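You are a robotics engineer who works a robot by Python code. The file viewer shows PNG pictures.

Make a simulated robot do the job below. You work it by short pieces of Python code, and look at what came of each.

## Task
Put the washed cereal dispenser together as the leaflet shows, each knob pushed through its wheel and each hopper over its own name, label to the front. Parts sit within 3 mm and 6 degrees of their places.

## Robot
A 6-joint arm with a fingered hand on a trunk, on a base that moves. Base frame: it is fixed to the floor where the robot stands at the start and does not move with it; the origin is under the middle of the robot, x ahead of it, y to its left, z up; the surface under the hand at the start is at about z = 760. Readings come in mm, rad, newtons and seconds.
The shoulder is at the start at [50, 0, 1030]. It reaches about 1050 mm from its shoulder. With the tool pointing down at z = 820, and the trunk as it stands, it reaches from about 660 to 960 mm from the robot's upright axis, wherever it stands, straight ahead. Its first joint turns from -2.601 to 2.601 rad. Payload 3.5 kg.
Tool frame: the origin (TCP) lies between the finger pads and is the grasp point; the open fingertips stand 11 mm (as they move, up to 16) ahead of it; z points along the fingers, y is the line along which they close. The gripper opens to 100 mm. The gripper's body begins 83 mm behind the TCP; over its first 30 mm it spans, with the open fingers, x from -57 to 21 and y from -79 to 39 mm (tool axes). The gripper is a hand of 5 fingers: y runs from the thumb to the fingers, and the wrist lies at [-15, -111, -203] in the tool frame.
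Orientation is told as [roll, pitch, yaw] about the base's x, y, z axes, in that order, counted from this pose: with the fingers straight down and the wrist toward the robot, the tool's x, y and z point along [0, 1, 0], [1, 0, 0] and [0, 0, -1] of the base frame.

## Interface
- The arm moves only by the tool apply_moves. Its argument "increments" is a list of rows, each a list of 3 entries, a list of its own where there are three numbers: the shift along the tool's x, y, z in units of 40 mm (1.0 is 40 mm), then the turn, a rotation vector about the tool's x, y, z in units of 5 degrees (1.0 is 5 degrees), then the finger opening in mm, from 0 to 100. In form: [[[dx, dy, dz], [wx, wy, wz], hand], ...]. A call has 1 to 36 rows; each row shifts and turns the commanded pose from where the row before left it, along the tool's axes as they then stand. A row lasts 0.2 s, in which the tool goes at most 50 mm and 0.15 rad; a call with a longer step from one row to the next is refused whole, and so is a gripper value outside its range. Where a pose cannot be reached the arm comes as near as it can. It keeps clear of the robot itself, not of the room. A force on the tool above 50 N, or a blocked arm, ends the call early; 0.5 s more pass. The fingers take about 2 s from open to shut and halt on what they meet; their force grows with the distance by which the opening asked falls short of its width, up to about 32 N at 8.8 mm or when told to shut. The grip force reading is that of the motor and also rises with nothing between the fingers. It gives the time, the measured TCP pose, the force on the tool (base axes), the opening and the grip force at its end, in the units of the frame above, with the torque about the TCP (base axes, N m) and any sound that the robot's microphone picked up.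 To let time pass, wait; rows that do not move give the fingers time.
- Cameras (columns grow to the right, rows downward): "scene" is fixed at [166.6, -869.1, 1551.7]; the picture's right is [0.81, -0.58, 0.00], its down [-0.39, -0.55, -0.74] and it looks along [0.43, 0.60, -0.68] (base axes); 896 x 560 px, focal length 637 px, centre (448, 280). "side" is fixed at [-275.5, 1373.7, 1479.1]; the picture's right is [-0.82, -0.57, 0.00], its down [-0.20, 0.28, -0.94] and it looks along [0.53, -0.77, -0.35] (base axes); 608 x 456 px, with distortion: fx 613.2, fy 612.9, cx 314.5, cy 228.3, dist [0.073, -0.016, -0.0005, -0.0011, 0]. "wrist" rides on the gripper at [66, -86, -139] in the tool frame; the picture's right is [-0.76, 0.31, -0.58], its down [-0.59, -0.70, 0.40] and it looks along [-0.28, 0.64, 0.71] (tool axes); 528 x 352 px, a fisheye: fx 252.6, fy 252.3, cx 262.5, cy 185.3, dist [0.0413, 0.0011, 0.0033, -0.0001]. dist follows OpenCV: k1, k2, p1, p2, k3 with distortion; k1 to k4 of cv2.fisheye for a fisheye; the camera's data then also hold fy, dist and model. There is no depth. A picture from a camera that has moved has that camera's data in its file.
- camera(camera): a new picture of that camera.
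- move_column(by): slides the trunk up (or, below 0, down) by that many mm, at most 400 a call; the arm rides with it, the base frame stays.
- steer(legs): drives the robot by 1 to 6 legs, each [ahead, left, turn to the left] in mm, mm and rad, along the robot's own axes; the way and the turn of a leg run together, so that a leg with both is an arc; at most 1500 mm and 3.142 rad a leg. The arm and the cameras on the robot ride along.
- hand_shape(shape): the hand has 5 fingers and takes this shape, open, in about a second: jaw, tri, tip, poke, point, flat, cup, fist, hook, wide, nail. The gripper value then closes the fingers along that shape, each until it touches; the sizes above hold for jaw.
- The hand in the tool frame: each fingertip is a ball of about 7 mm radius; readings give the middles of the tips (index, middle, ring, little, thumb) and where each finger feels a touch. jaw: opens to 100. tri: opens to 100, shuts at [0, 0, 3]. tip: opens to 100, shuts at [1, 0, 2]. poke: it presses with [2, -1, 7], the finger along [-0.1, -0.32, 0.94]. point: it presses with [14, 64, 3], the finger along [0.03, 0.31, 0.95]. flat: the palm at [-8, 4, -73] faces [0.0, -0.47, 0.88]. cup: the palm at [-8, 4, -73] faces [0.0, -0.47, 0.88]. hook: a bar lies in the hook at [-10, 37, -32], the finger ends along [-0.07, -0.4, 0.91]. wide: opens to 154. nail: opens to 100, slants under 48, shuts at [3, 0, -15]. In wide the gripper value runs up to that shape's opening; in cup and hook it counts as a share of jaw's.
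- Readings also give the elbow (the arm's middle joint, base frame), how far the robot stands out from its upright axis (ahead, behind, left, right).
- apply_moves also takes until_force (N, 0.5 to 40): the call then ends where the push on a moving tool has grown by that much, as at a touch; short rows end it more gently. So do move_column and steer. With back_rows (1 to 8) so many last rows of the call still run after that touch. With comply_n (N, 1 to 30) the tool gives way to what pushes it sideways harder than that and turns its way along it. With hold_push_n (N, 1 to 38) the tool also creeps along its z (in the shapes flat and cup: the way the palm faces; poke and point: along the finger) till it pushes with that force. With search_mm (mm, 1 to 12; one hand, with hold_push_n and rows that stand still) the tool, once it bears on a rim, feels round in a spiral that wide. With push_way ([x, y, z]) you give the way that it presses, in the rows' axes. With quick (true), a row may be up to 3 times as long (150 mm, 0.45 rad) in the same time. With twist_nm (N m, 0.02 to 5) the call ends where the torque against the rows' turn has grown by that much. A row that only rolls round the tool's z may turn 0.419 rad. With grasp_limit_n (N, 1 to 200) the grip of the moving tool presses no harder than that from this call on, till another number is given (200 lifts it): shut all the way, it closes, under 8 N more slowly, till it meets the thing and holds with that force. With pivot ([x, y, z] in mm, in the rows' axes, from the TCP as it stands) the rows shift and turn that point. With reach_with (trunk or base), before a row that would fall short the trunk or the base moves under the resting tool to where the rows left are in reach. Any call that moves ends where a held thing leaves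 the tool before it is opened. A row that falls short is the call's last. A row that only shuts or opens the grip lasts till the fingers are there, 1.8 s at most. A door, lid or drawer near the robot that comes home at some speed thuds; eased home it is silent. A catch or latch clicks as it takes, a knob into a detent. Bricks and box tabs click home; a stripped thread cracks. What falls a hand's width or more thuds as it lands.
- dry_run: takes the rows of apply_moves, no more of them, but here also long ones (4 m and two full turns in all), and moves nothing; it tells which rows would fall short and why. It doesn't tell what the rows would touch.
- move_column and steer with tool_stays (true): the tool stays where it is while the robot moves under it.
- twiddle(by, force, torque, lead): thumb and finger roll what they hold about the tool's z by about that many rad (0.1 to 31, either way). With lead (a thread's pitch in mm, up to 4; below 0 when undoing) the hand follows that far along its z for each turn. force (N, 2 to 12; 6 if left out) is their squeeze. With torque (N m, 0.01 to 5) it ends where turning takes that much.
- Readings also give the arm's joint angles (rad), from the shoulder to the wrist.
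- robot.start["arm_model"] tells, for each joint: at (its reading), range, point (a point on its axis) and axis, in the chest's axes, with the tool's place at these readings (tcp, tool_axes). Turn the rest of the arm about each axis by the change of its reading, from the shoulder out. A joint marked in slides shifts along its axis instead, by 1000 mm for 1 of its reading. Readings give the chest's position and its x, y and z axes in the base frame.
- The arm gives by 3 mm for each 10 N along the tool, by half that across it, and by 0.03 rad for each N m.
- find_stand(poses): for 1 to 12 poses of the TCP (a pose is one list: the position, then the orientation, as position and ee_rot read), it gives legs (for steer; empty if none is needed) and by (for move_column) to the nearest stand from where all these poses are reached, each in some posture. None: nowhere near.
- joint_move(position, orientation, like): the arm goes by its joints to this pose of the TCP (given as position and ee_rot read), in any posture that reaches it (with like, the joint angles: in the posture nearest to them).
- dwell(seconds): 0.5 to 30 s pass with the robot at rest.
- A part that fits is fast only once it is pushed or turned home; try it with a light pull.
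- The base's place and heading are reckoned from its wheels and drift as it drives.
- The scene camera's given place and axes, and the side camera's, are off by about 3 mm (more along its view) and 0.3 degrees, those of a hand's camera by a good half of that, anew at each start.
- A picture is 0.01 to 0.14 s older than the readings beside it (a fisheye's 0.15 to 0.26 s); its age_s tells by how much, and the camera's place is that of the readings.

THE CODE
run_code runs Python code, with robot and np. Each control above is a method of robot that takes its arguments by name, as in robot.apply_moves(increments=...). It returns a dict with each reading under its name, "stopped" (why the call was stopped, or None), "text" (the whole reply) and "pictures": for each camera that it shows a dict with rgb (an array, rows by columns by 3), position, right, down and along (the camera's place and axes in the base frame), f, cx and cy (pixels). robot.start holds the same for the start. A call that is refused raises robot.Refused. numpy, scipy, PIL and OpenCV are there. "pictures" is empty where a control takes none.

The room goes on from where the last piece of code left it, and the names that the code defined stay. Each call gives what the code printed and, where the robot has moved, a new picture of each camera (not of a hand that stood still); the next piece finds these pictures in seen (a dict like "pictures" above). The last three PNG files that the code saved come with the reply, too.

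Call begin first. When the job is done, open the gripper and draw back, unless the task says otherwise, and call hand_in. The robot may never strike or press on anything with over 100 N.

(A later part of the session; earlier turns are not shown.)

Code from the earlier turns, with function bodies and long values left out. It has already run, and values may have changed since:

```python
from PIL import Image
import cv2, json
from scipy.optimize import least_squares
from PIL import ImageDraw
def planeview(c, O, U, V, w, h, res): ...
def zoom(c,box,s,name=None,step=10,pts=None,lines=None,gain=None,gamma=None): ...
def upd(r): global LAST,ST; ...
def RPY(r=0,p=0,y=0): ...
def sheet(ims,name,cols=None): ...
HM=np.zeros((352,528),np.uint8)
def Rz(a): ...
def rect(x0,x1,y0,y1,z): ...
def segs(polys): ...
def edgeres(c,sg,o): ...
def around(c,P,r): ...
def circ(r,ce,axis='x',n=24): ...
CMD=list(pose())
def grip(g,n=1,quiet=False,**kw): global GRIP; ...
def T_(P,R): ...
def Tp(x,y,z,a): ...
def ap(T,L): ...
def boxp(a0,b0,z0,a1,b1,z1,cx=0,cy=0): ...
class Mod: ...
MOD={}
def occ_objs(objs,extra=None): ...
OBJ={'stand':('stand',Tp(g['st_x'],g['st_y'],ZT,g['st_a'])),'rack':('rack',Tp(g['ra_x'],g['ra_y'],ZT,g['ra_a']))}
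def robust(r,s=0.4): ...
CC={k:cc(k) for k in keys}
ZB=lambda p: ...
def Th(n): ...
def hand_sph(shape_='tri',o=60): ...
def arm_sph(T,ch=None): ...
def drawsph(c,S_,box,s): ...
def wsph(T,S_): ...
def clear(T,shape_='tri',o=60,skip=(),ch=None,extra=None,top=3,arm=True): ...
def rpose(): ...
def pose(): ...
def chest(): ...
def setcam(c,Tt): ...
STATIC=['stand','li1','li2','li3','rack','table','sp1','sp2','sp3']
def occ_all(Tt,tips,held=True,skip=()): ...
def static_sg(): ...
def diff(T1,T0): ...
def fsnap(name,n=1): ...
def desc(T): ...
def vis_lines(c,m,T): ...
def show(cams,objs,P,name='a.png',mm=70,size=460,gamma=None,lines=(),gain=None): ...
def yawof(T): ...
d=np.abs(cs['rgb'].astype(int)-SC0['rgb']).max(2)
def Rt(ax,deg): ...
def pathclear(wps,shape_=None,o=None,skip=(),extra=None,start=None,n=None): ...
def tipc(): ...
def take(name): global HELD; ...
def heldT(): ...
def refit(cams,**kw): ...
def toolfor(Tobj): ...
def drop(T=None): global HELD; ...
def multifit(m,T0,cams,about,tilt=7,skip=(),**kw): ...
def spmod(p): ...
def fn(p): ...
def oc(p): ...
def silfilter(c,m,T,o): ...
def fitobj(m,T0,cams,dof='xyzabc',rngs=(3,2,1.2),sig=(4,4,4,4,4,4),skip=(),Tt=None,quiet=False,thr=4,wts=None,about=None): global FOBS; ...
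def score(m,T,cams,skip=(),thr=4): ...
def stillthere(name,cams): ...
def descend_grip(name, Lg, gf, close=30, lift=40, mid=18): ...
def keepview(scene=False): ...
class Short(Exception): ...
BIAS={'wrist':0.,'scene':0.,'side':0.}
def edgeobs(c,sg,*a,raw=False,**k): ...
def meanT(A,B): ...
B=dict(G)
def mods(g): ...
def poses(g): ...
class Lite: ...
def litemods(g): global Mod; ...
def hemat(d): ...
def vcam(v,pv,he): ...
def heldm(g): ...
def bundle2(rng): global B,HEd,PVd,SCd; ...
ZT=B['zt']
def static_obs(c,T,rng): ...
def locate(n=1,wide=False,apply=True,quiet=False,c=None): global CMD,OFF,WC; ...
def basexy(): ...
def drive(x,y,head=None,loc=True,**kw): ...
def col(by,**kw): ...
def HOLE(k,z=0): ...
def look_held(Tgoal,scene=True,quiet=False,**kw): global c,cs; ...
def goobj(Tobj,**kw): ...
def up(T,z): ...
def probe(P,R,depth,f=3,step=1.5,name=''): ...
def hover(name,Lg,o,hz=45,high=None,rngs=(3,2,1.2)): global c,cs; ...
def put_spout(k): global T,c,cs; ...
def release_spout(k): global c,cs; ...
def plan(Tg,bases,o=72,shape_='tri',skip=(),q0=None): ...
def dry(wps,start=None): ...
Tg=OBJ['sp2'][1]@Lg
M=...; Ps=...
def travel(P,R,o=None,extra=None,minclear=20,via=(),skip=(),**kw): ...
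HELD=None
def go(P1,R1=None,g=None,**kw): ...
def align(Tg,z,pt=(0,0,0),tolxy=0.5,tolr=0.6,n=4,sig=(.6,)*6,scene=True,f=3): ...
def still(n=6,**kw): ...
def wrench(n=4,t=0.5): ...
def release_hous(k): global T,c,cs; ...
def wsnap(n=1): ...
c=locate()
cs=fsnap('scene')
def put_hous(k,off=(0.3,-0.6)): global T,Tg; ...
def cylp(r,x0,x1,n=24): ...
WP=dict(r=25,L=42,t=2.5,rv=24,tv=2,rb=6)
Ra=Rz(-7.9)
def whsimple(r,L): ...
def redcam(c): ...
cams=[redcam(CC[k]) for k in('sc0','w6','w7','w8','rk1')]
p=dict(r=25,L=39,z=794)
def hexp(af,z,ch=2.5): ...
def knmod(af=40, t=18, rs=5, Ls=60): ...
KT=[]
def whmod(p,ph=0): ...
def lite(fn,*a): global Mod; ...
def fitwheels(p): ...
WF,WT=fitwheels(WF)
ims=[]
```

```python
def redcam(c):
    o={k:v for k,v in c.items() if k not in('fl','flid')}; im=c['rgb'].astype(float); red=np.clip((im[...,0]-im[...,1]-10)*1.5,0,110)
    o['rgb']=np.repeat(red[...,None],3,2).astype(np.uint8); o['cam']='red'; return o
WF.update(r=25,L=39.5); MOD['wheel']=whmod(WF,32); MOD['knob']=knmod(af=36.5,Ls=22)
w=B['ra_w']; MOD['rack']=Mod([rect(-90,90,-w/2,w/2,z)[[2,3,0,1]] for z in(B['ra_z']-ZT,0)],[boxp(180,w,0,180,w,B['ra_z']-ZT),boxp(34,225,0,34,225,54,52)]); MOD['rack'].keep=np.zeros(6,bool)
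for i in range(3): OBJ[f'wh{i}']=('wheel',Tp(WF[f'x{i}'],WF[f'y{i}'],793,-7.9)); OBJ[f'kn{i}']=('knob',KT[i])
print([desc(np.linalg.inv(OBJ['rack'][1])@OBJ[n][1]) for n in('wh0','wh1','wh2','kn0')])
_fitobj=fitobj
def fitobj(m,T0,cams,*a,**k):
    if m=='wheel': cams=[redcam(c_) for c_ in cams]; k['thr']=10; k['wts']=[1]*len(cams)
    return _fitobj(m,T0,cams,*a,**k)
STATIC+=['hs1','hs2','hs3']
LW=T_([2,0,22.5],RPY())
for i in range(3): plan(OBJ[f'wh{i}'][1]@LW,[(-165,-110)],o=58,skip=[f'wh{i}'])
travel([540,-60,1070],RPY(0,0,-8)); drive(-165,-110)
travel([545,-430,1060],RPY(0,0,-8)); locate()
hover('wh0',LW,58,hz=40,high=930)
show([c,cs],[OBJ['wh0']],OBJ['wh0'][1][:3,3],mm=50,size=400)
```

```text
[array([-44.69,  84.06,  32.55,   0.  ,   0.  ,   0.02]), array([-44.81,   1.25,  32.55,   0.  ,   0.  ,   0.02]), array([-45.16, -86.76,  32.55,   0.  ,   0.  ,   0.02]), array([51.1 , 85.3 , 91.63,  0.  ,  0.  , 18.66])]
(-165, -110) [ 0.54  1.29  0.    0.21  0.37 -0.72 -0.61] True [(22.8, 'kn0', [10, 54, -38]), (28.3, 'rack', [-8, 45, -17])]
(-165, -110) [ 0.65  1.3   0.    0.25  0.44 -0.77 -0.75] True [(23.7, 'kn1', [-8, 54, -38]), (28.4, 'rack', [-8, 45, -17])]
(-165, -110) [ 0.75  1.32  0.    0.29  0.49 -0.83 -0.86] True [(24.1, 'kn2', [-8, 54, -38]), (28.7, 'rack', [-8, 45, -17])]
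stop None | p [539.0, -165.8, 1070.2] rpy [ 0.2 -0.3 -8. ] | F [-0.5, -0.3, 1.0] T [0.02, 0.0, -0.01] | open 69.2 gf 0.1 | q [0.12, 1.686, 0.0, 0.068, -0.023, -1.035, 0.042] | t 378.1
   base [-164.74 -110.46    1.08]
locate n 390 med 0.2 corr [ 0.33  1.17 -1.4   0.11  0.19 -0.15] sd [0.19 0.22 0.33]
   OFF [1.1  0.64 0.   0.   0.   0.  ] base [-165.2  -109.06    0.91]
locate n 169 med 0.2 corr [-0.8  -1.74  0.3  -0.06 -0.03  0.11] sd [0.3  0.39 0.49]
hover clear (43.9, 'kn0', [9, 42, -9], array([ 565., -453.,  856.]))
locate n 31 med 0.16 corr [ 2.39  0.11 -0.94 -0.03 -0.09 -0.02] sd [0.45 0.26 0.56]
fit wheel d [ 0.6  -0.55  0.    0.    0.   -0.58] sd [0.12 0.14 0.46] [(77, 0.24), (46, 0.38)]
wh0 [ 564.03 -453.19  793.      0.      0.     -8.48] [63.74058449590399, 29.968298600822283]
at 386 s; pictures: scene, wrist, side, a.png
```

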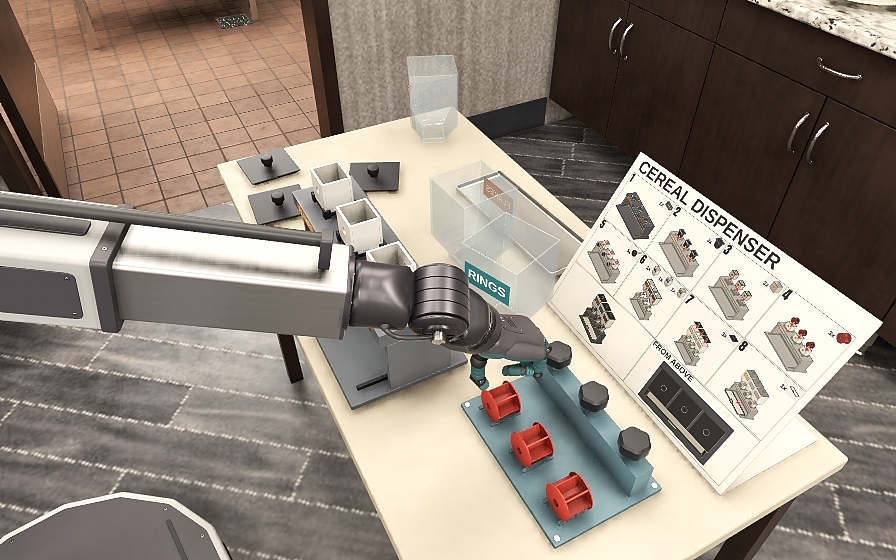

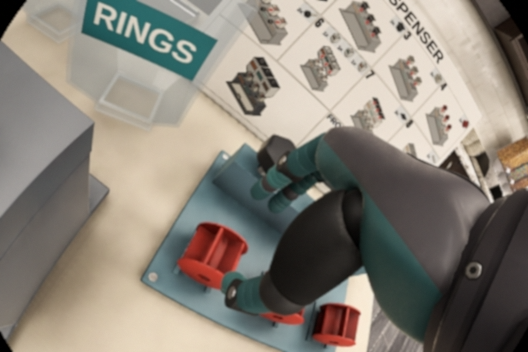

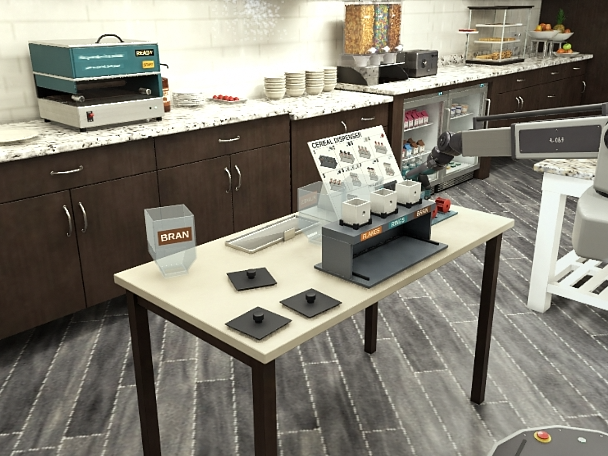

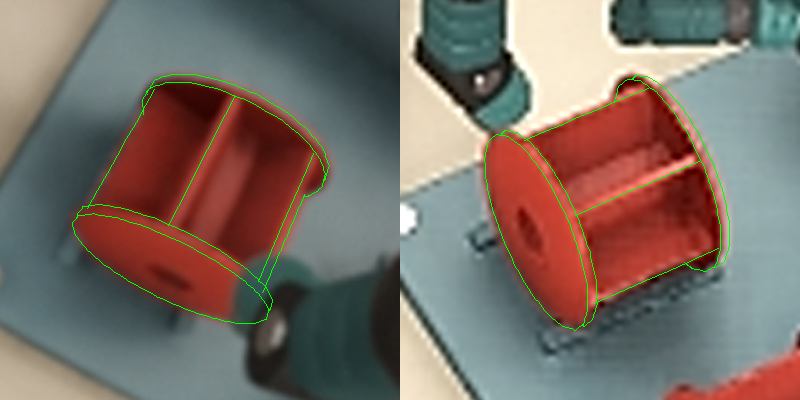

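```python
CC['rk2']=c
ok=descend_grip('wh0',LW,7,close=15,lift=70,mid=20)
if ok:
    c=locate(); cs=fsnap('scene'); T=refit([c,cs],sig=(3,3,3,3,3,3)); print(desc(T),'in tool',desc(T_([0,0,0],RPY())@HELD[2]))
    show([c,cs],[('wheel',T)],T[:3,3],mm=50,size=450)
```

```text
clear (21.3, 'kn0', [10, 54, -38], array([ 566., -453.,  816.]))
locate n 26 med 0.16 corr [ 0.23  0.82 -0.32  0.   -0.06  0.08] sd [0.42 0.33 0.64]
fit wheel d [ 0.36 -0.19  0.    0.    0.   -0.6 ] sd [0.13 0.14 0.48] [(79, 0.33), (34, 0.58)]
score 78.26981537355847
stop None | p [564.6, -455.1, 815.8] rpy [ 0.1 -0.2 -8.8] | F [-0.4, -0.1, -0.1] T [0.01, 0.0, -0.03] | open 58.3 gf 0.0 | q [0.56, 1.292, 0.0, 0.209, 0.358, -0.714, -0.592] | t 389.9
    err [-0.47  0.05  0.3   0.09 -0.19  0.26]
locate n 25 med 0.15 corr [-0.84  0.18 -0.17  0.02 -0.1   0.16] sd [0.39 0.33 0.69]
stop None | p [564.6, -455.0, 816.0] rpy [ 0.1 -0.2 -8.8] | F [-0.1, 0.6, 0.9] T [0.01, 0.01, -0.01] | open 34.8 gf 7.0 | q [0.56, 1.292, 0.0, 0.209, 0.358, -0.714, -0.592] | t 392.1
    touch: [[8.3, 16.5, 4.6], [-9.2, 16.9, 3.6], -, -, [0.9, -23.4, 2.5]]
   tips [[8.6, 21.9, 4.0], [-9.0, 23.0, 4.3], [-22.3, -19.1, -50.6], [-30.9, -17.6, -58.7], [0.0, -28.7, 2.1]]
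stop None | p [563.4, -456.0, 887.3] rpy [ 0.1 -0.2 -8.8] | F [0.2, 0.0, -0.3] T [0.0, -0.03, -0.02] | open 33.7 gf 7.0 | q [0.562, 1.395, 0.0, 0.194, 0.321, -0.81, -0.543] | t 395.0
    touch: [[8.2, 17.1, 3.7], [-8.9, 17.2, 4.0], -, -, [-0.3, -23.8, 3.7]]
    err [-0.75 -0.95  1.97  0.01 -0.08  0.09]
locate n 39 med 0.26 corr [-0.11 -0.56  1.96 -0.03 -0.   -0.05] sd [0.5  0.3  0.63]
fit wheel d [-1.12  0.98  1.96 -2.3  -0.11  0.71] sd [0.27 0.16 0.39 1.07 0.94 0.47] [(50, 0.21), (29, 0.28)]
[ 563.16 -452.97  866.92   -2.29   -0.46   -8.41] in tool [ -2.44   0.74 -20.36  -2.29  -0.36   0.56]
at 395 s; pictures: scene, wrist, side, a.png
```

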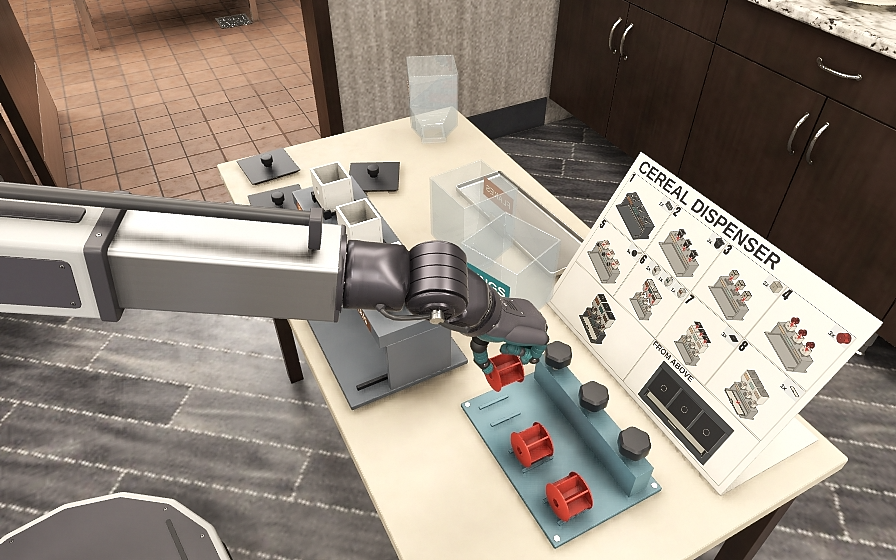

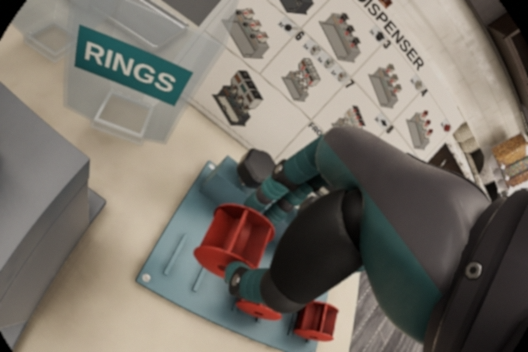

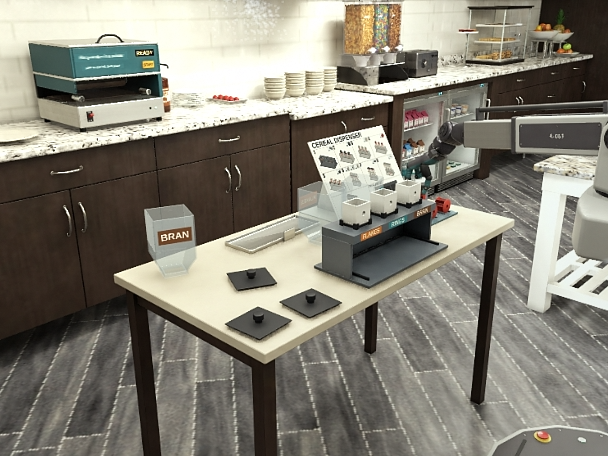

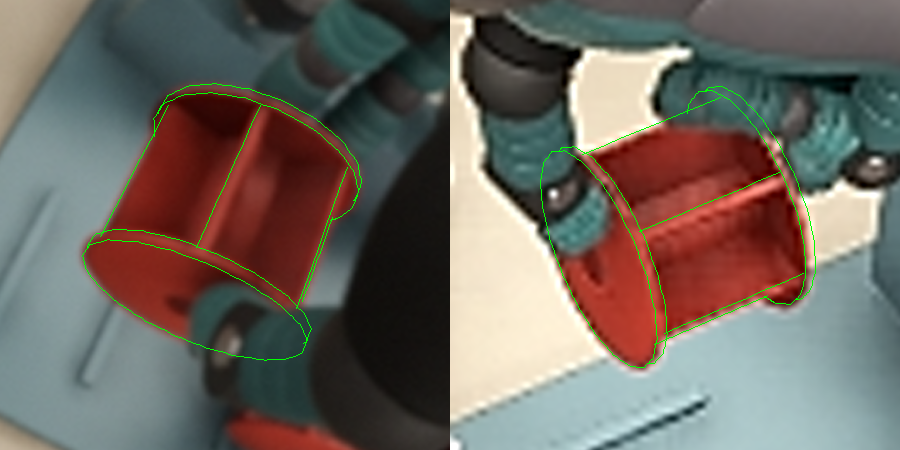

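```python
WF['L']=40; MOD['wheel']=whmod(WF,32); exw=np.array([[0,0,21,31.]])
travel([550,-470,1060],RPY(0,0,-8),extra=exw)
Rs4=np.array([M[2],M[0],M[1]]).T@Rt('z',-55)@Rt('x',0)
travel(Ps,Rs4,extra=exw,rstep=0.07); upd(robot.dwell(seconds=.5)); cs=fsnap('scene',3)
T=fitobj('wheel',heldT(),[cs],rngs=(10,6,3,1.5),sig=(4,4,4,2,2,3))
I=Image.fromarray(planeview(cs,ap(T,[-20,30,30]),-T[:3,1],-T[:3,2],60,60,10)); d=ImageDraw.Draw(I)
for r_ in(5,6.4,25): d.ellipse([300-r_*10,300-r_*10,300+r_*10,300+r_*10],outline=(0,255,0))
sheet([zoom(cs,around(cs,T[:3,3],60),5,step=0,lines=vis_lines(cs,'wheel',T)),I],'a.png')
```

```text
Traceback (most recent call last):
  File "code79", line 5, in <module>
    travel(Ps,Rs4,extra=exw,rstep=0.07); upd(robot.dwell(seconds=.5)); cs=fsnap('scene',3)
    ~~~~~~^^^^^^^^^^^^^^^^^^^^^^^^^^^^^
  File "code64", line 8, in travel
    kw.setdefault('tol',14); return go(P,R,g=o,quiet=True,via=via,**kw)
                                    ~~^^^^^^^^^^^^^^^^^^^^^^^^^^^^^^^^^
  File "code65", line 5, in go
    r=_go(P1,R1,g,**kw)
  File "code43", line 14, in go
    if 'every row is in reach' not in t: raise Short(t)
                                         ^^^^^^^^^^^^^^
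Short: would fall short: row 12, 13 (row 12: the arm would meet the robot's body; short by 8.0 mm and 0.017 rad; no clear posture reaches the last pose from here; it does with the base -141.0 mm ahead and -141.0 to the left; it does with the tool turned by [0.105, -0.209, 0.105] rad about the base axes; with reach_with the robot looks for a place from which the rows are in reach)
fingertips at the last pose, as now bent (base frame): [[378.0, -591.0, 1259.0], [385.0, -606.0, 1266.0], [380.0, -592.0, 1338.0], [390.0, -595.0, 1346.0], [339.0, -605.0, 1292.0]]
at 397 s; pictures: scene, wrist, side
```

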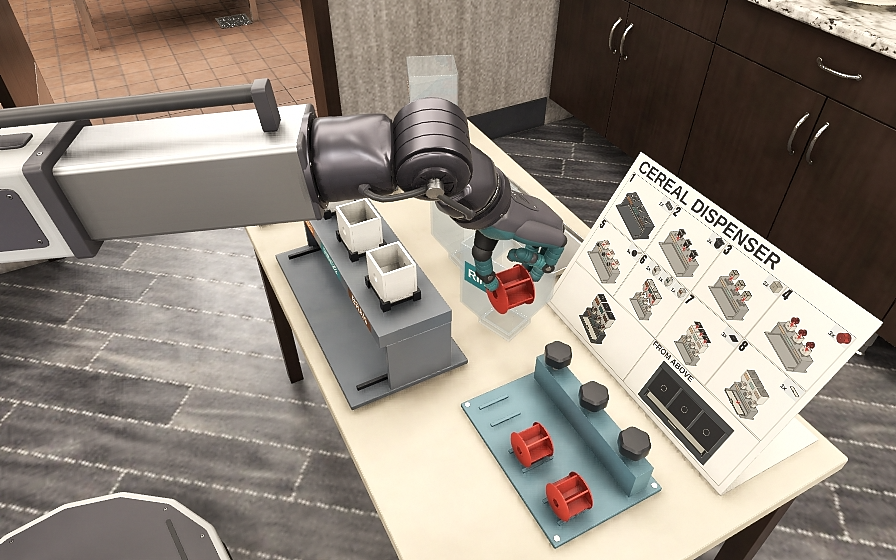

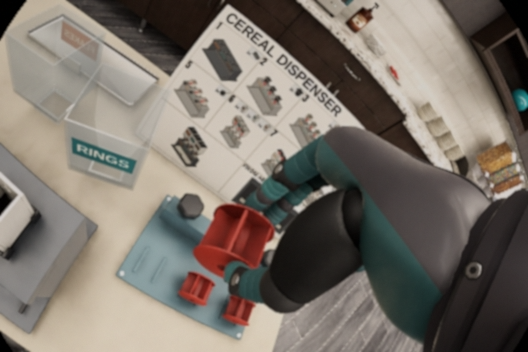

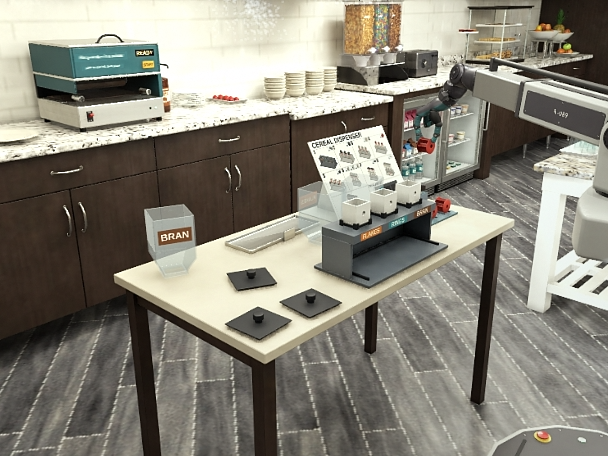

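```python
Rs4=np.array([M[2],M[0],M[1]]).T@Rt('z',-43)
travel(Ps,Rs4,extra=exw,rstep=0.07); upd(robot.dwell(seconds=.5)); cs=fsnap('scene',3)
T=fitobj('wheel',heldT(),[cs],rngs=(10,6,3,1.5),sig=(4,4,4,2,2,3))
I=Image.fromarray(planeview(cs,ap(T,[-20,30,30]),-T[:3,1],-T[:3,2],60,60,10)); d=ImageDraw.Draw(I)
for r_ in(5,6.4,25): d.ellipse([300-r_*10,300-r_*10,300+r_*10,300+r_*10],outline=(0,255,0))
sheet([zoom(cs,around(cs,T[:3,3],60),5,step=0),I],'a.png')
```

```text
fit wheel d [ 2.14  1.8  -0.48  0.28  0.63  1.2 ] sd [0.6  0.84 1.06 1.35 0.7  1.05] [(86, 0.26)]
at 401 s; pictures: scene, wrist, side, a.png
```

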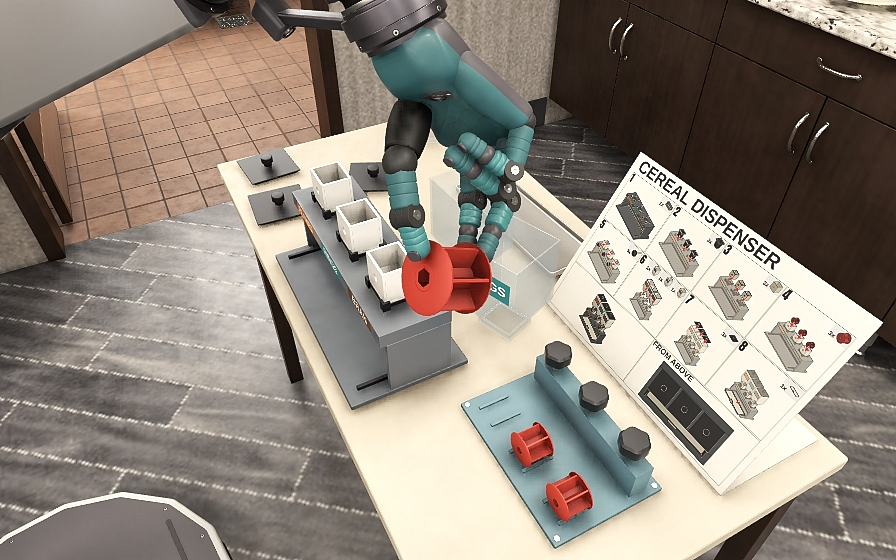

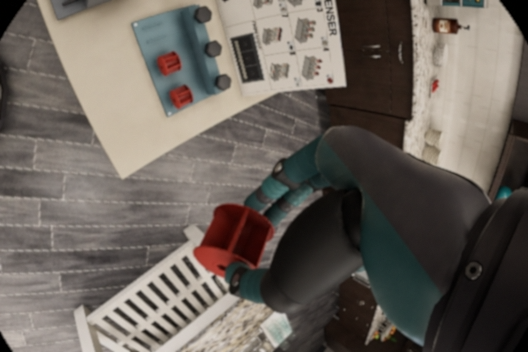

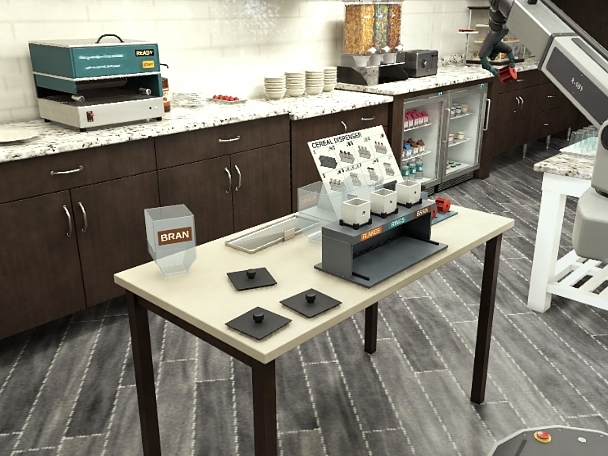

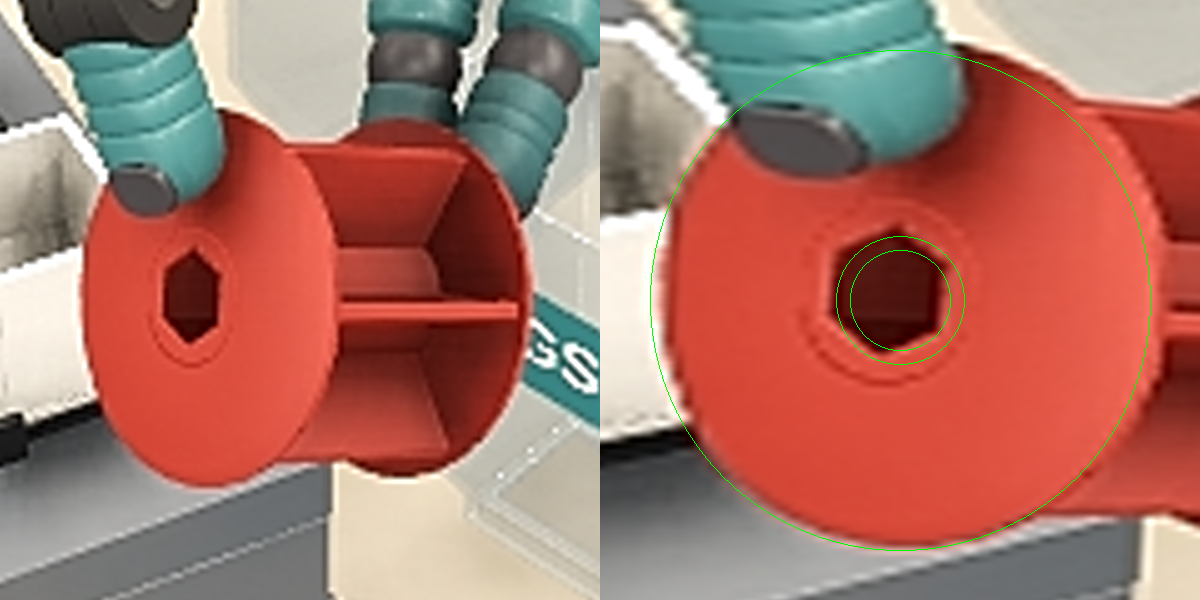

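```python
def fit_target(name,cams,dof='xyc',sig=(.7,.7,.7,.5,.5,.5),quiet=True):
    m,T=OBJ[name]
    if HELD: OBJ['_held']=(HELD[1],heldT())
    try: T2=fitobj(m,T,cams,dof,rngs=(2,1.5,1.2),sig=sig,skip=[name],quiet=quiet)
    finally: OBJ.pop('_held',None)
    return T2
def look_rel(name,Lrel,quiet=True,scene=True,**kw):
    global c,cs
    c=locate(quiet=quiet); cs=fsnap('scene') if scene else None; cams=[c,cs] if scene else [c]
    Tt=fit_target(name,cams,'xyzc',quiet=quiet); Tg=Tt@Lrel; T=refit(cams,quiet=quiet,**kw)
    print('   target shift',desc(np.linalg.inv(OBJ[name][1])@Tt)[[0,1,2,5]],'held vs goal',desc(np.linalg.inv(Tg)@T)); return Tg,T
def noroll():
    # the wheel's turn about its own axis is free: keep the tool upright
    pass
def put_wheel(hs):
    global Tg,T
    Lr=T_([0,0,31],np.eye(3)); Tg=OBJ[hs][1]@Lr
    def mv(z,**kw):
        roll=desc(T_([0,0,0],RPY())@HELD[2])[3]
        return goobj(up(Tg,z)@T_([0,0,0],Rt('x',roll)),**kw)
    mv(100,quiet=True,tol=14); Tg,T=look_rel(hs,Lr,sig=(2,2,2,2,2,2))
    for z in(60,56):
        mv(z,step=10,quiet=True); Tg,T=look_rel(hs,Lr,sig=(.7,)*6)
    r=mv(33,step=4,until_force=3,quiet=True); Tg,T=look_rel(hs,Lr,sig=(.7,)*6)
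    if not r['stopped']:
        r=mv(11,step=2.5,until_force=3,quiet=True); Tg,T=look_rel(hs,Lr,sig=(.7,)*6)
    show([c,cs],[('wheel',T),OBJ[hs]],T[:3,3],mm=60,size=450)
travel([500,-330,1130],RPY(-10,0,-8),extra=exw,rstep=0.07); travel([530,-100,1080],RPY(0,0,-8),extra=exw); locate()
put_wheel('hs3')
```

```text
locate n 360 med 0.17 corr [ 0.91  1.97 -2.94  0.19  0.49 -0.15] sd [0.21 0.22 0.34]
   target shift [-0.35  0.15  0.63  0.05] held vs goal [  1.49  -0.18 101.58  -1.83  -1.1   -0.1 ]
   target shift [-0.28  0.05  0.24 -0.11] held vs goal [-1.12 -1.09 60.82 -2.08 -0.4  -0.26]
   target shift [-0.28  0.01  0.31 -0.11] held vs goal [ 0.01 -0.13 56.   -2.07 -0.26 -0.23]
   target shift [-0.37  0.04  0.46 -0.12] held vs goal [ 0.32  0.24 32.08 -2.47 -0.28  0.2 ]
stop stopped in row 9: the force on the tool changed by as much as was asked; the commanded pose now lies on the row's line, as far along as the tool got | p [540.9, -17.4, 976.2] rpy [-0.1  1.9 -7.8] | F [-0.2, 0.9, 2.2] T [0.04, -0.04, 0.04] | open 35.4 gf 7.3 | q [-0.147, 1.525, 0.0, 0.08, -0.209, -0.944, 0.372] | t 416.4
    touch: [[8.5, 17.0, 4.6], [-8.5, 17.9, 4.8], -, -, [0.1, -23.8, 2.3]]
    err [-0.18 -0.05  4.5  -0.08 -0.1   0.21]
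   target shift [-0.3   0.02 -0.   -0.13] held vs goal [-0.21 -0.29 16.03 -2.26  0.09  0.36]
at 417 s; pictures: scene, wrist, side, a.png
```

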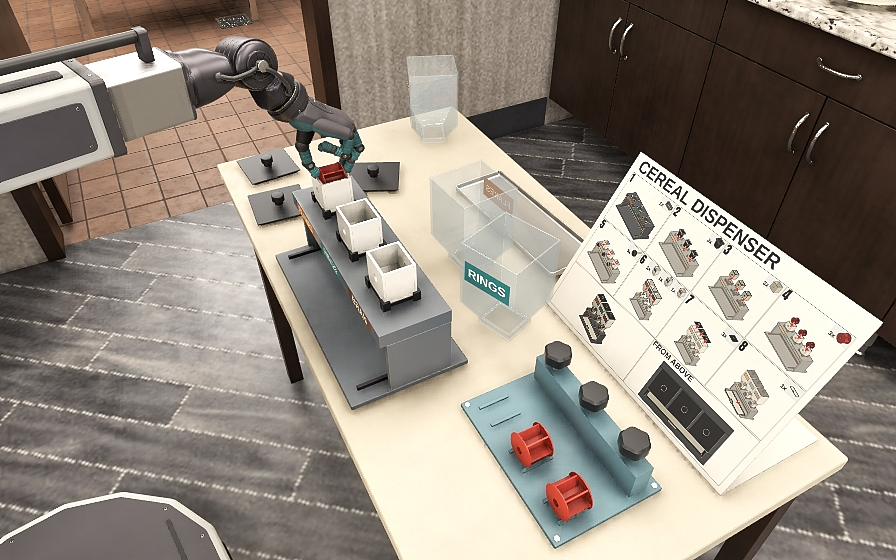

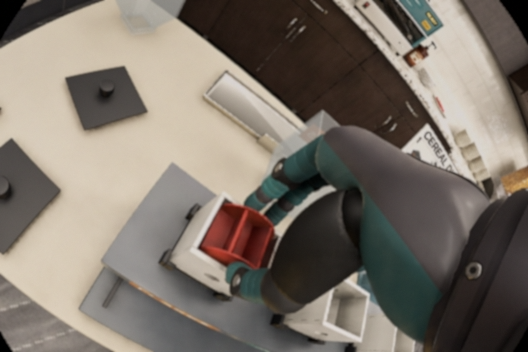

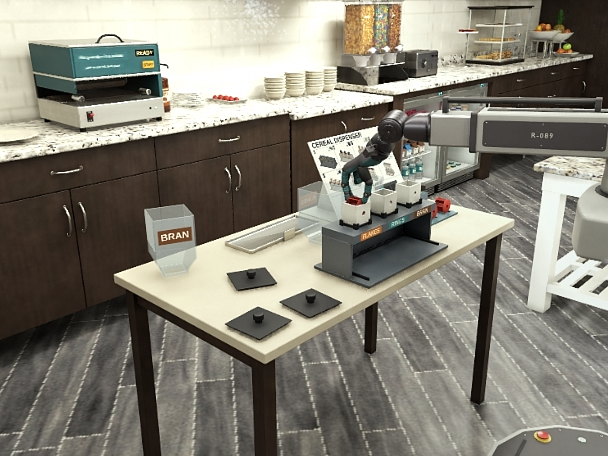

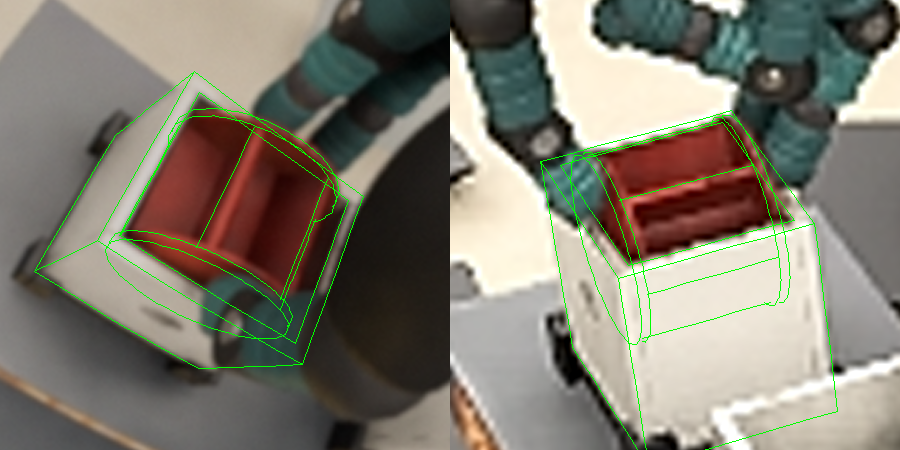

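```python
def release_wheel(hs):
    global c,cs,T
    name=HELD[0]; go(CMD[0]+[0,0,1],quiet=True); r=grip(50,n=2,quiet=True); 
    if 'sound' in r['text']: print(r['text'])
    Tg=OBJ[hs][1]@T_([0,0,31],np.eye(3)); drop(Tg)
    go(CMD[0]+[0,0,45],step=10,quiet=True); c=locate(); cs=fsnap('scene',2)
    Th_=fit_target(hs,[c,cs],'xyzabc',sig=(2,)*6); print('housing',desc(np.linalg.inv(OBJ[hs][1])@Th_))
    show([c,cs],[('wheel',Tg),OBJ[hs]],Tg[:3,3]+[0,0,15],mm=50,size=500,gamma=.7)
release_wheel('hs3')
```

```text
locate n 304 med 0.17 corr [-0.38  0.88  0.63 -0.02  0.08 -0.05] sd [0.19 0.26 0.41]
housing [-0.19 -0.2   0.68 -0.47 -0.31 -0.08]
at 421 s; pictures: scene, wrist, side, a.png
```

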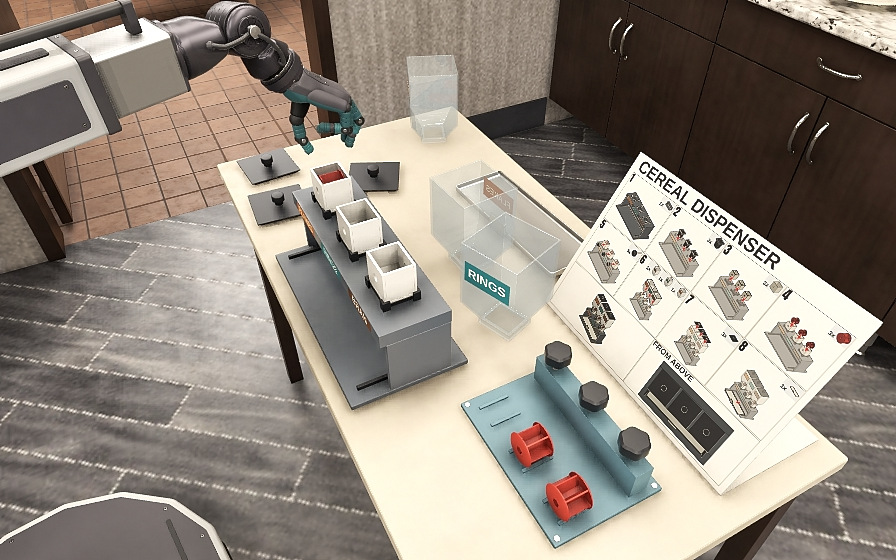

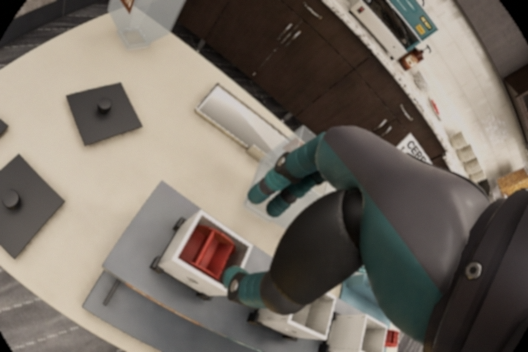

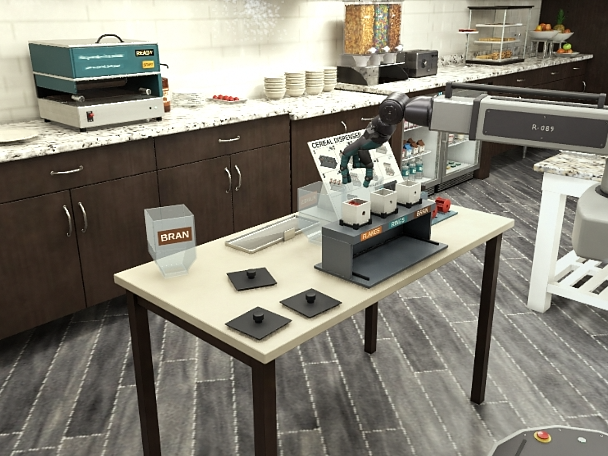

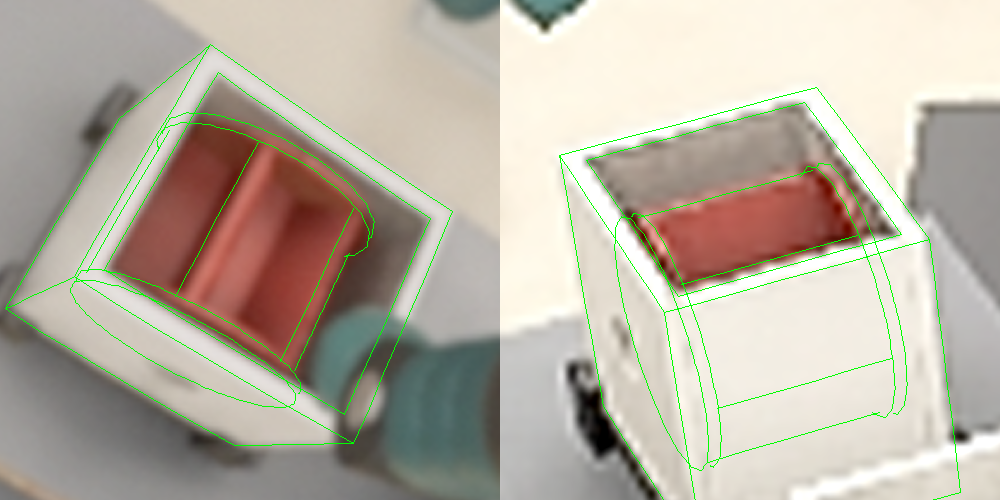

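```python
def get_wheel(n):
    go(np.r_[CMD[0][:2],1060],quiet=True); T=OBJ[n][1]
    travel([T[0,3],T[1,3]+20,1060],RPY(0,0,-8),o=58); locate(quiet=True)
    hover(n,LW,58,hz=40,high=930)
    ok=descend_grip(n,LW,7,close=15,lift=70,mid=20)
    if ok:
        c=locate(quiet=True); cs=fsnap('scene'); T=refit([c,cs],sig=(3,3,3,3,3,3)); print('in tool',desc(T_([0,0,0],RPY())@HELD[2]))
        travel(np.r_[CMD[0][:2],1070],RPY(0,0,-8),extra=exw,minclear=10)
    return ok
if get_wheel('wh1'):
    travel([521,-170,1070],RPY(0,0,-8),extra=exw); locate(); put_wheel('hs2')
```

```text
hover clear (45.4, 'kn1', [-8, 42, -9], array([ 554., -535.,  856.]))
locate n 33 med 0.26 corr [-1.8   0.51 -0.18 -0.07 -0.06  0.03] sd [0.4  0.48 0.66]
fit wheel d [ 0.58 -0.58  0.    0.    0.   -0.03] sd [0.16 0.15 0.53] [(65, 0.42), (42, 0.33)]
wh1 [ 552.49 -535.23  793.      0.      0.     -7.93] [41.793588445125344, 29.707006648539245]
clear (22.7, 'kn1', [-8, 54, -38], array([ 554., -536.,  816.]))
locate n 32 med 0.16 corr [-0.64 -0.01  0.57 -0.04 -0.06  0.05] sd [0.36 0.44 0.67]
fit wheel d [ 0.13 -0.49  0.    0.    0.   -1.08] sd [0.17 0.15 0.49] [(70, 0.51), (28, 0.42)]
score 59.657666159349844
stop None | p [553.1, -535.5, 816.1] rpy [ 0.1  0.3 -9. ] | F [-0.1, 0.5, 0.2] T [0.02, 0.01, -0.03] | open 57.5 gf 0.1 | q [0.667, 1.307, 0.0, 0.246, 0.421, -0.775, -0.716] | t 433.5
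    err [0.49 1.43 0.6  0.16 0.27 0.08]
locate n 29 med 0.17 corr [0.04 1.2  0.7  0.14 0.26 0.08] sd [0.33 0.41 0.68]
stop None | p [551.8, -535.8, 814.7] rpy [-0.1 -0.1 -9.5] | F [0.6, -0.3, -0.4] T [0.02, 0.0, -0.05] | open 35.1 gf 7.0 | q [0.667, 1.304, 0.0, 0.244, 0.422, -0.759, -0.714] | t 436.0
    touch: [[9.0, 18.1, 4.0], [-9.3, 17.9, 4.4], -, -, [-0.3, -22.6, 3.2]]
   tips [[9.6, 23.0, 4.6], [-9.3, 22.5, 4.0], [-23.3, -18.0, -45.3], [-32.2, -17.2, -54.7], [0.7, -28.3, 3.1]]
stop None | p [552.4, -538.7, 886.6] rpy [-0.1 -0.1 -9.4] | F [0.2, 0.7, -0.2] T [-0.01, 0.03, -0.01] | open 34.7 gf 6.6 | q [0.668, 1.4, 0.0, 0.23, 0.386, -0.85, -0.663] | t 438.7
    touch: [[7.7, 17.1, 3.3], [-8.1, 17.4, 4.1], -, -, [0.1, -24.2, 2.5]]
    err [-0.25 -1.98  1.1  -0.07 -0.05 -0.34]
fit wheel d [-0.93  0.54  2.25 -1.18 -1.88  1.03] sd [0.3  0.25 0.43 1.64 1.02 0.46] [(44, 0.18), (27, 0.36)]
in tool [ -3.01   0.38 -20.25  -0.88  -2.03   1.04]
locate n 398 med 0.16 corr [-0.79  2.57 -0.42  0.16  0.18  0.01] sd [0.2  0.21 0.33]
   target shift [-0.35 -0.07  0.59  0.08] held vs goal [ -0.32   0.29 100.04  -3.37  -0.49  -1.73]
   target shift [-0.27 -0.06  0.26 -0.15] held vs goal [ 0.79  1.64 60.41 -3.5   0.13 -0.07]
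   target shift [-0.23 -0.05  0.1  -0.22] held vs goal [-0.71 -0.44 55.21 -3.84  0.16  0.23]
   target shift [-0.26 -0.04  0.28 -0.2 ] held vs goal [ 0.3  -0.48 33.68 -4.09  0.36  0.72]
stop stopped in row 9: the force on the tool changed by as much as was asked; the commanded pose now lies on the row's line, as far along as the tool got | p [523.7, -140.9, 977.2] rpy [-0.1  1.8 -7.8] | F [0.5, -0.1, 1.6] T [-0.01, -0.01, 0.0] | open 35.2 gf 7.2 | q [0.077, 1.524, 0.0, 0.054, -0.056, -0.911, 0.096] | t 454.2
    touch: [[9.0, 15.4, 4.4], [-6.9, 18.4, 6.1], -, -, [1.7, -24.5, 3.8]]
    err [-0.35 -0.95  6.82 -0.06 -0.    0.21]
   target shift [-0.3  -0.04  0.19 -0.24] held vs goal [-0.37  0.13 17.57 -4.14  0.34  0.42]
at 455 s; pictures: scene, wrist, side, a.png
```

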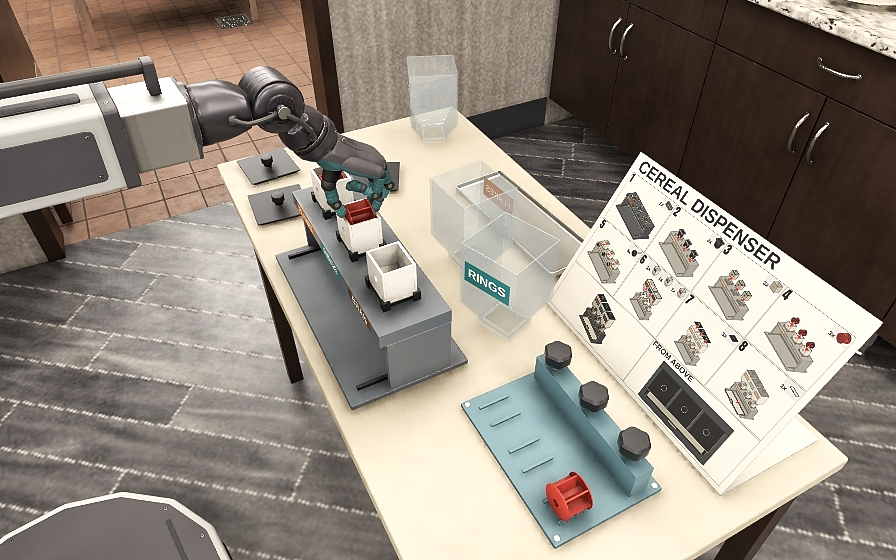

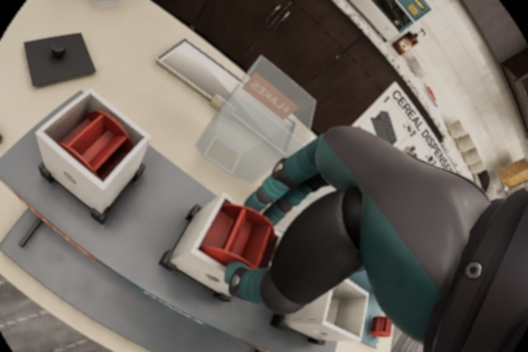

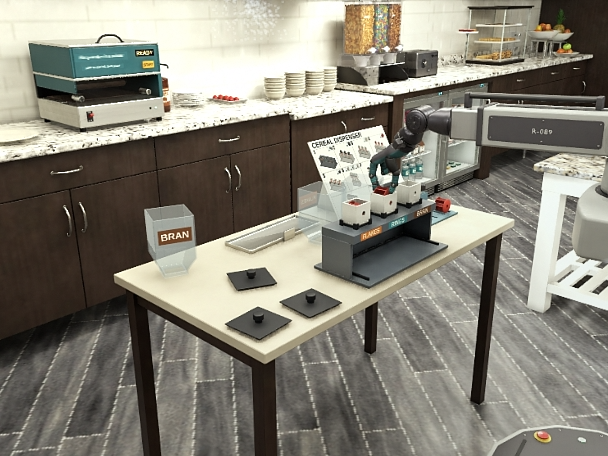

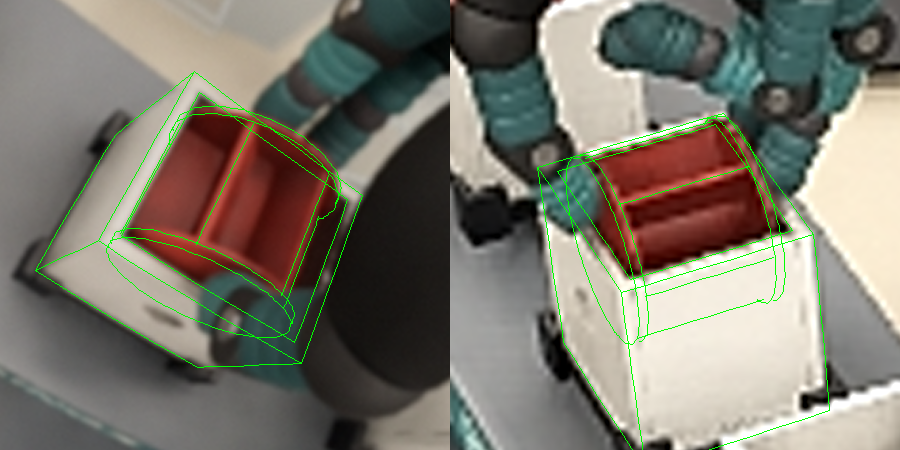

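```python
release_wheel('hs2'); import shutil; shutil.copy('a.png','b.png')
if get_wheel('wh2'):
    travel([504,-290,1070],RPY(0,0,-8),extra=exw); locate(); put_wheel('hs1')
```

```text
locate n 371 med 0.21 corr [ 0.4   0.39 -0.41  0.06  0.04  0.04] sd [0.17 0.17 0.3 ]
housing [-0.29 -0.14  0.76 -0.28 -0.33 -0.06]
hover clear (45.4, 'kn2', [-8, 42, -9], array([ 541., -622.,  856.]))
locate n 32 med 0.14 corr [-0.49  0.41 -0.89 -0.21 -0.12  0.01] sd [0.41 0.52 0.5 ]
fit wheel d [ 0.5  -0.21  0.    0.    0.   -0.5 ] sd [0.16 0.13 0.53] [(71, 0.31), (38, 0.33)]
wh2 [ 539.93 -621.98  793.      0.      0.     -8.4 ] [48.78548846645299, 28.56804861260583]
clear (23.6, 'kn2', [-8, 54, -38], array([ 542., -622.,  816.]))
locate n 23 med 0.14 corr [ 0.29 -0.11  0.81  0.13  0.19  0.  ] sd [0.4  0.65 0.61]
fit wheel d [ 0.13 -0.67  0.    0.    0.   -0.38] sd [0.16 0.13 0.46] [(76, 0.35), (30, 0.33)]
score 72.33866226392372
stop None | p [539.6, -625.4, 817.4] rpy [ 0.2  0.2 -8.9] | F [-0.1, 0.5, 0.4] T [0.02, 0.04, 0.03] | open 57.6 gf 0.1 | q [0.771, 1.323, 0.0, 0.291, 0.478, -0.833, -0.836] | t 471.2
    err [-0.08 -1.88  1.9   0.25  0.13 -0.07]
locate n 23 med 0.1 corr [-0.05 -0.9   0.78  0.19  0.1  -0.12] sd [0.37 0.67 0.61]
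stop None | p [539.5, -625.4, 817.2] rpy [ 0.2  0.2 -8.9] | F [0.4, -0.3, 0.1] T [0.04, -0.03, 0.01] | open 35.1 gf 6.8 | q [0.771, 1.323, 0.0, 0.291, 0.478, -0.833, -0.836] | t 473.0
    touch: [[9.4, 16.6, 3.3], [-8.8, 18.3, 3.7], -, -, [0.2, -23.5, 2.4]]
   tips [[9.4, 22.6, 4.3], [-9.5, 22.9, 4.1], [-23.2, -17.8, -44.3], [-32.4, -16.3, -53.9], [0.4, -28.9, 3.5]]
stop None | p [539.5, -625.9, 887.8] rpy [ 0.2  0.2 -8.9] | F [-0.2, -0.7, 0.7] T [-0.01, -0.02, 0.01] | open 33.7 gf 7.0 | q [0.773, 1.415, 0.0, 0.278, 0.445, -0.915, -0.785] | t 475.7
    touch: [[8.8, 17.3, 4.5], [-9.1, 16.2, 4.3], -, -, [-0.2, -23.1, 2.8]]
    err [-0.16 -1.3   1.52  0.07  0.03  0.04]
fit wheel d [-0.36  0.27  1.47 -0.5  -0.07  0.28] sd [0.33 0.19 0.4  0.92 1.1  0.51] [(55, 0.28), (27, 0.19)]
in tool [ -2.44   1.04 -21.82  -0.65  -0.27   0.4 ]
locate n 351 med 0.26 corr [-1.78  2.62 -0.31 -0.01  0.01 -0.11] sd [0.25 0.25 0.34]
   target shift [ 0.22  0.51  0.7  -0.06] held vs goal [-0.39 -0.39 99.4  -1.23 -2.07 -0.07]
   target shift [ 0.43  0.57  0.54 -0.31] held vs goal [-0.74 -0.23 59.72 -1.75  0.19  0.05]
   target shift [ 0.42  0.54  0.56 -0.42] held vs goal [-0.51 -0.18 56.86 -1.61 -0.3   0.06]
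   target shift [ 0.29  0.49  0.65 -0.43] held vs goal [-0.98 -0.21 31.68 -2.2  -0.07  0.26]
stop stopped in row 9: the force on the tool changed by as much as was asked; the commanded pose now lies on the row's line, as far along as the tool got | p [509.2, -266.8, 977.4] rpy [-0.2  2.3 -8.5] | F [-0.3, -0.3, 0.7] T [-0.01, -0.02, 0.05] | open 33.5 gf 7.1 | q [0.309, 1.525, 0.0, 0.065, 0.103, -0.929, -0.185] | t 490.3
    touch: [[8.8, 15.1, 3.5], [-8.0, 16.8, 4.8], -, -, [-0.5, -25.6, 2.6]]
    err [ 2.36 -2.16  4.23 -0.19 -0.06 -0.23]
   target shift [ 0.42  0.2   0.7  -0.36] held vs goal [ 0.91 -1.04 15.41 -2.16  0.08 -0.14]
at 491 s; pictures: scene, wrist, side, b.png, a.png
```

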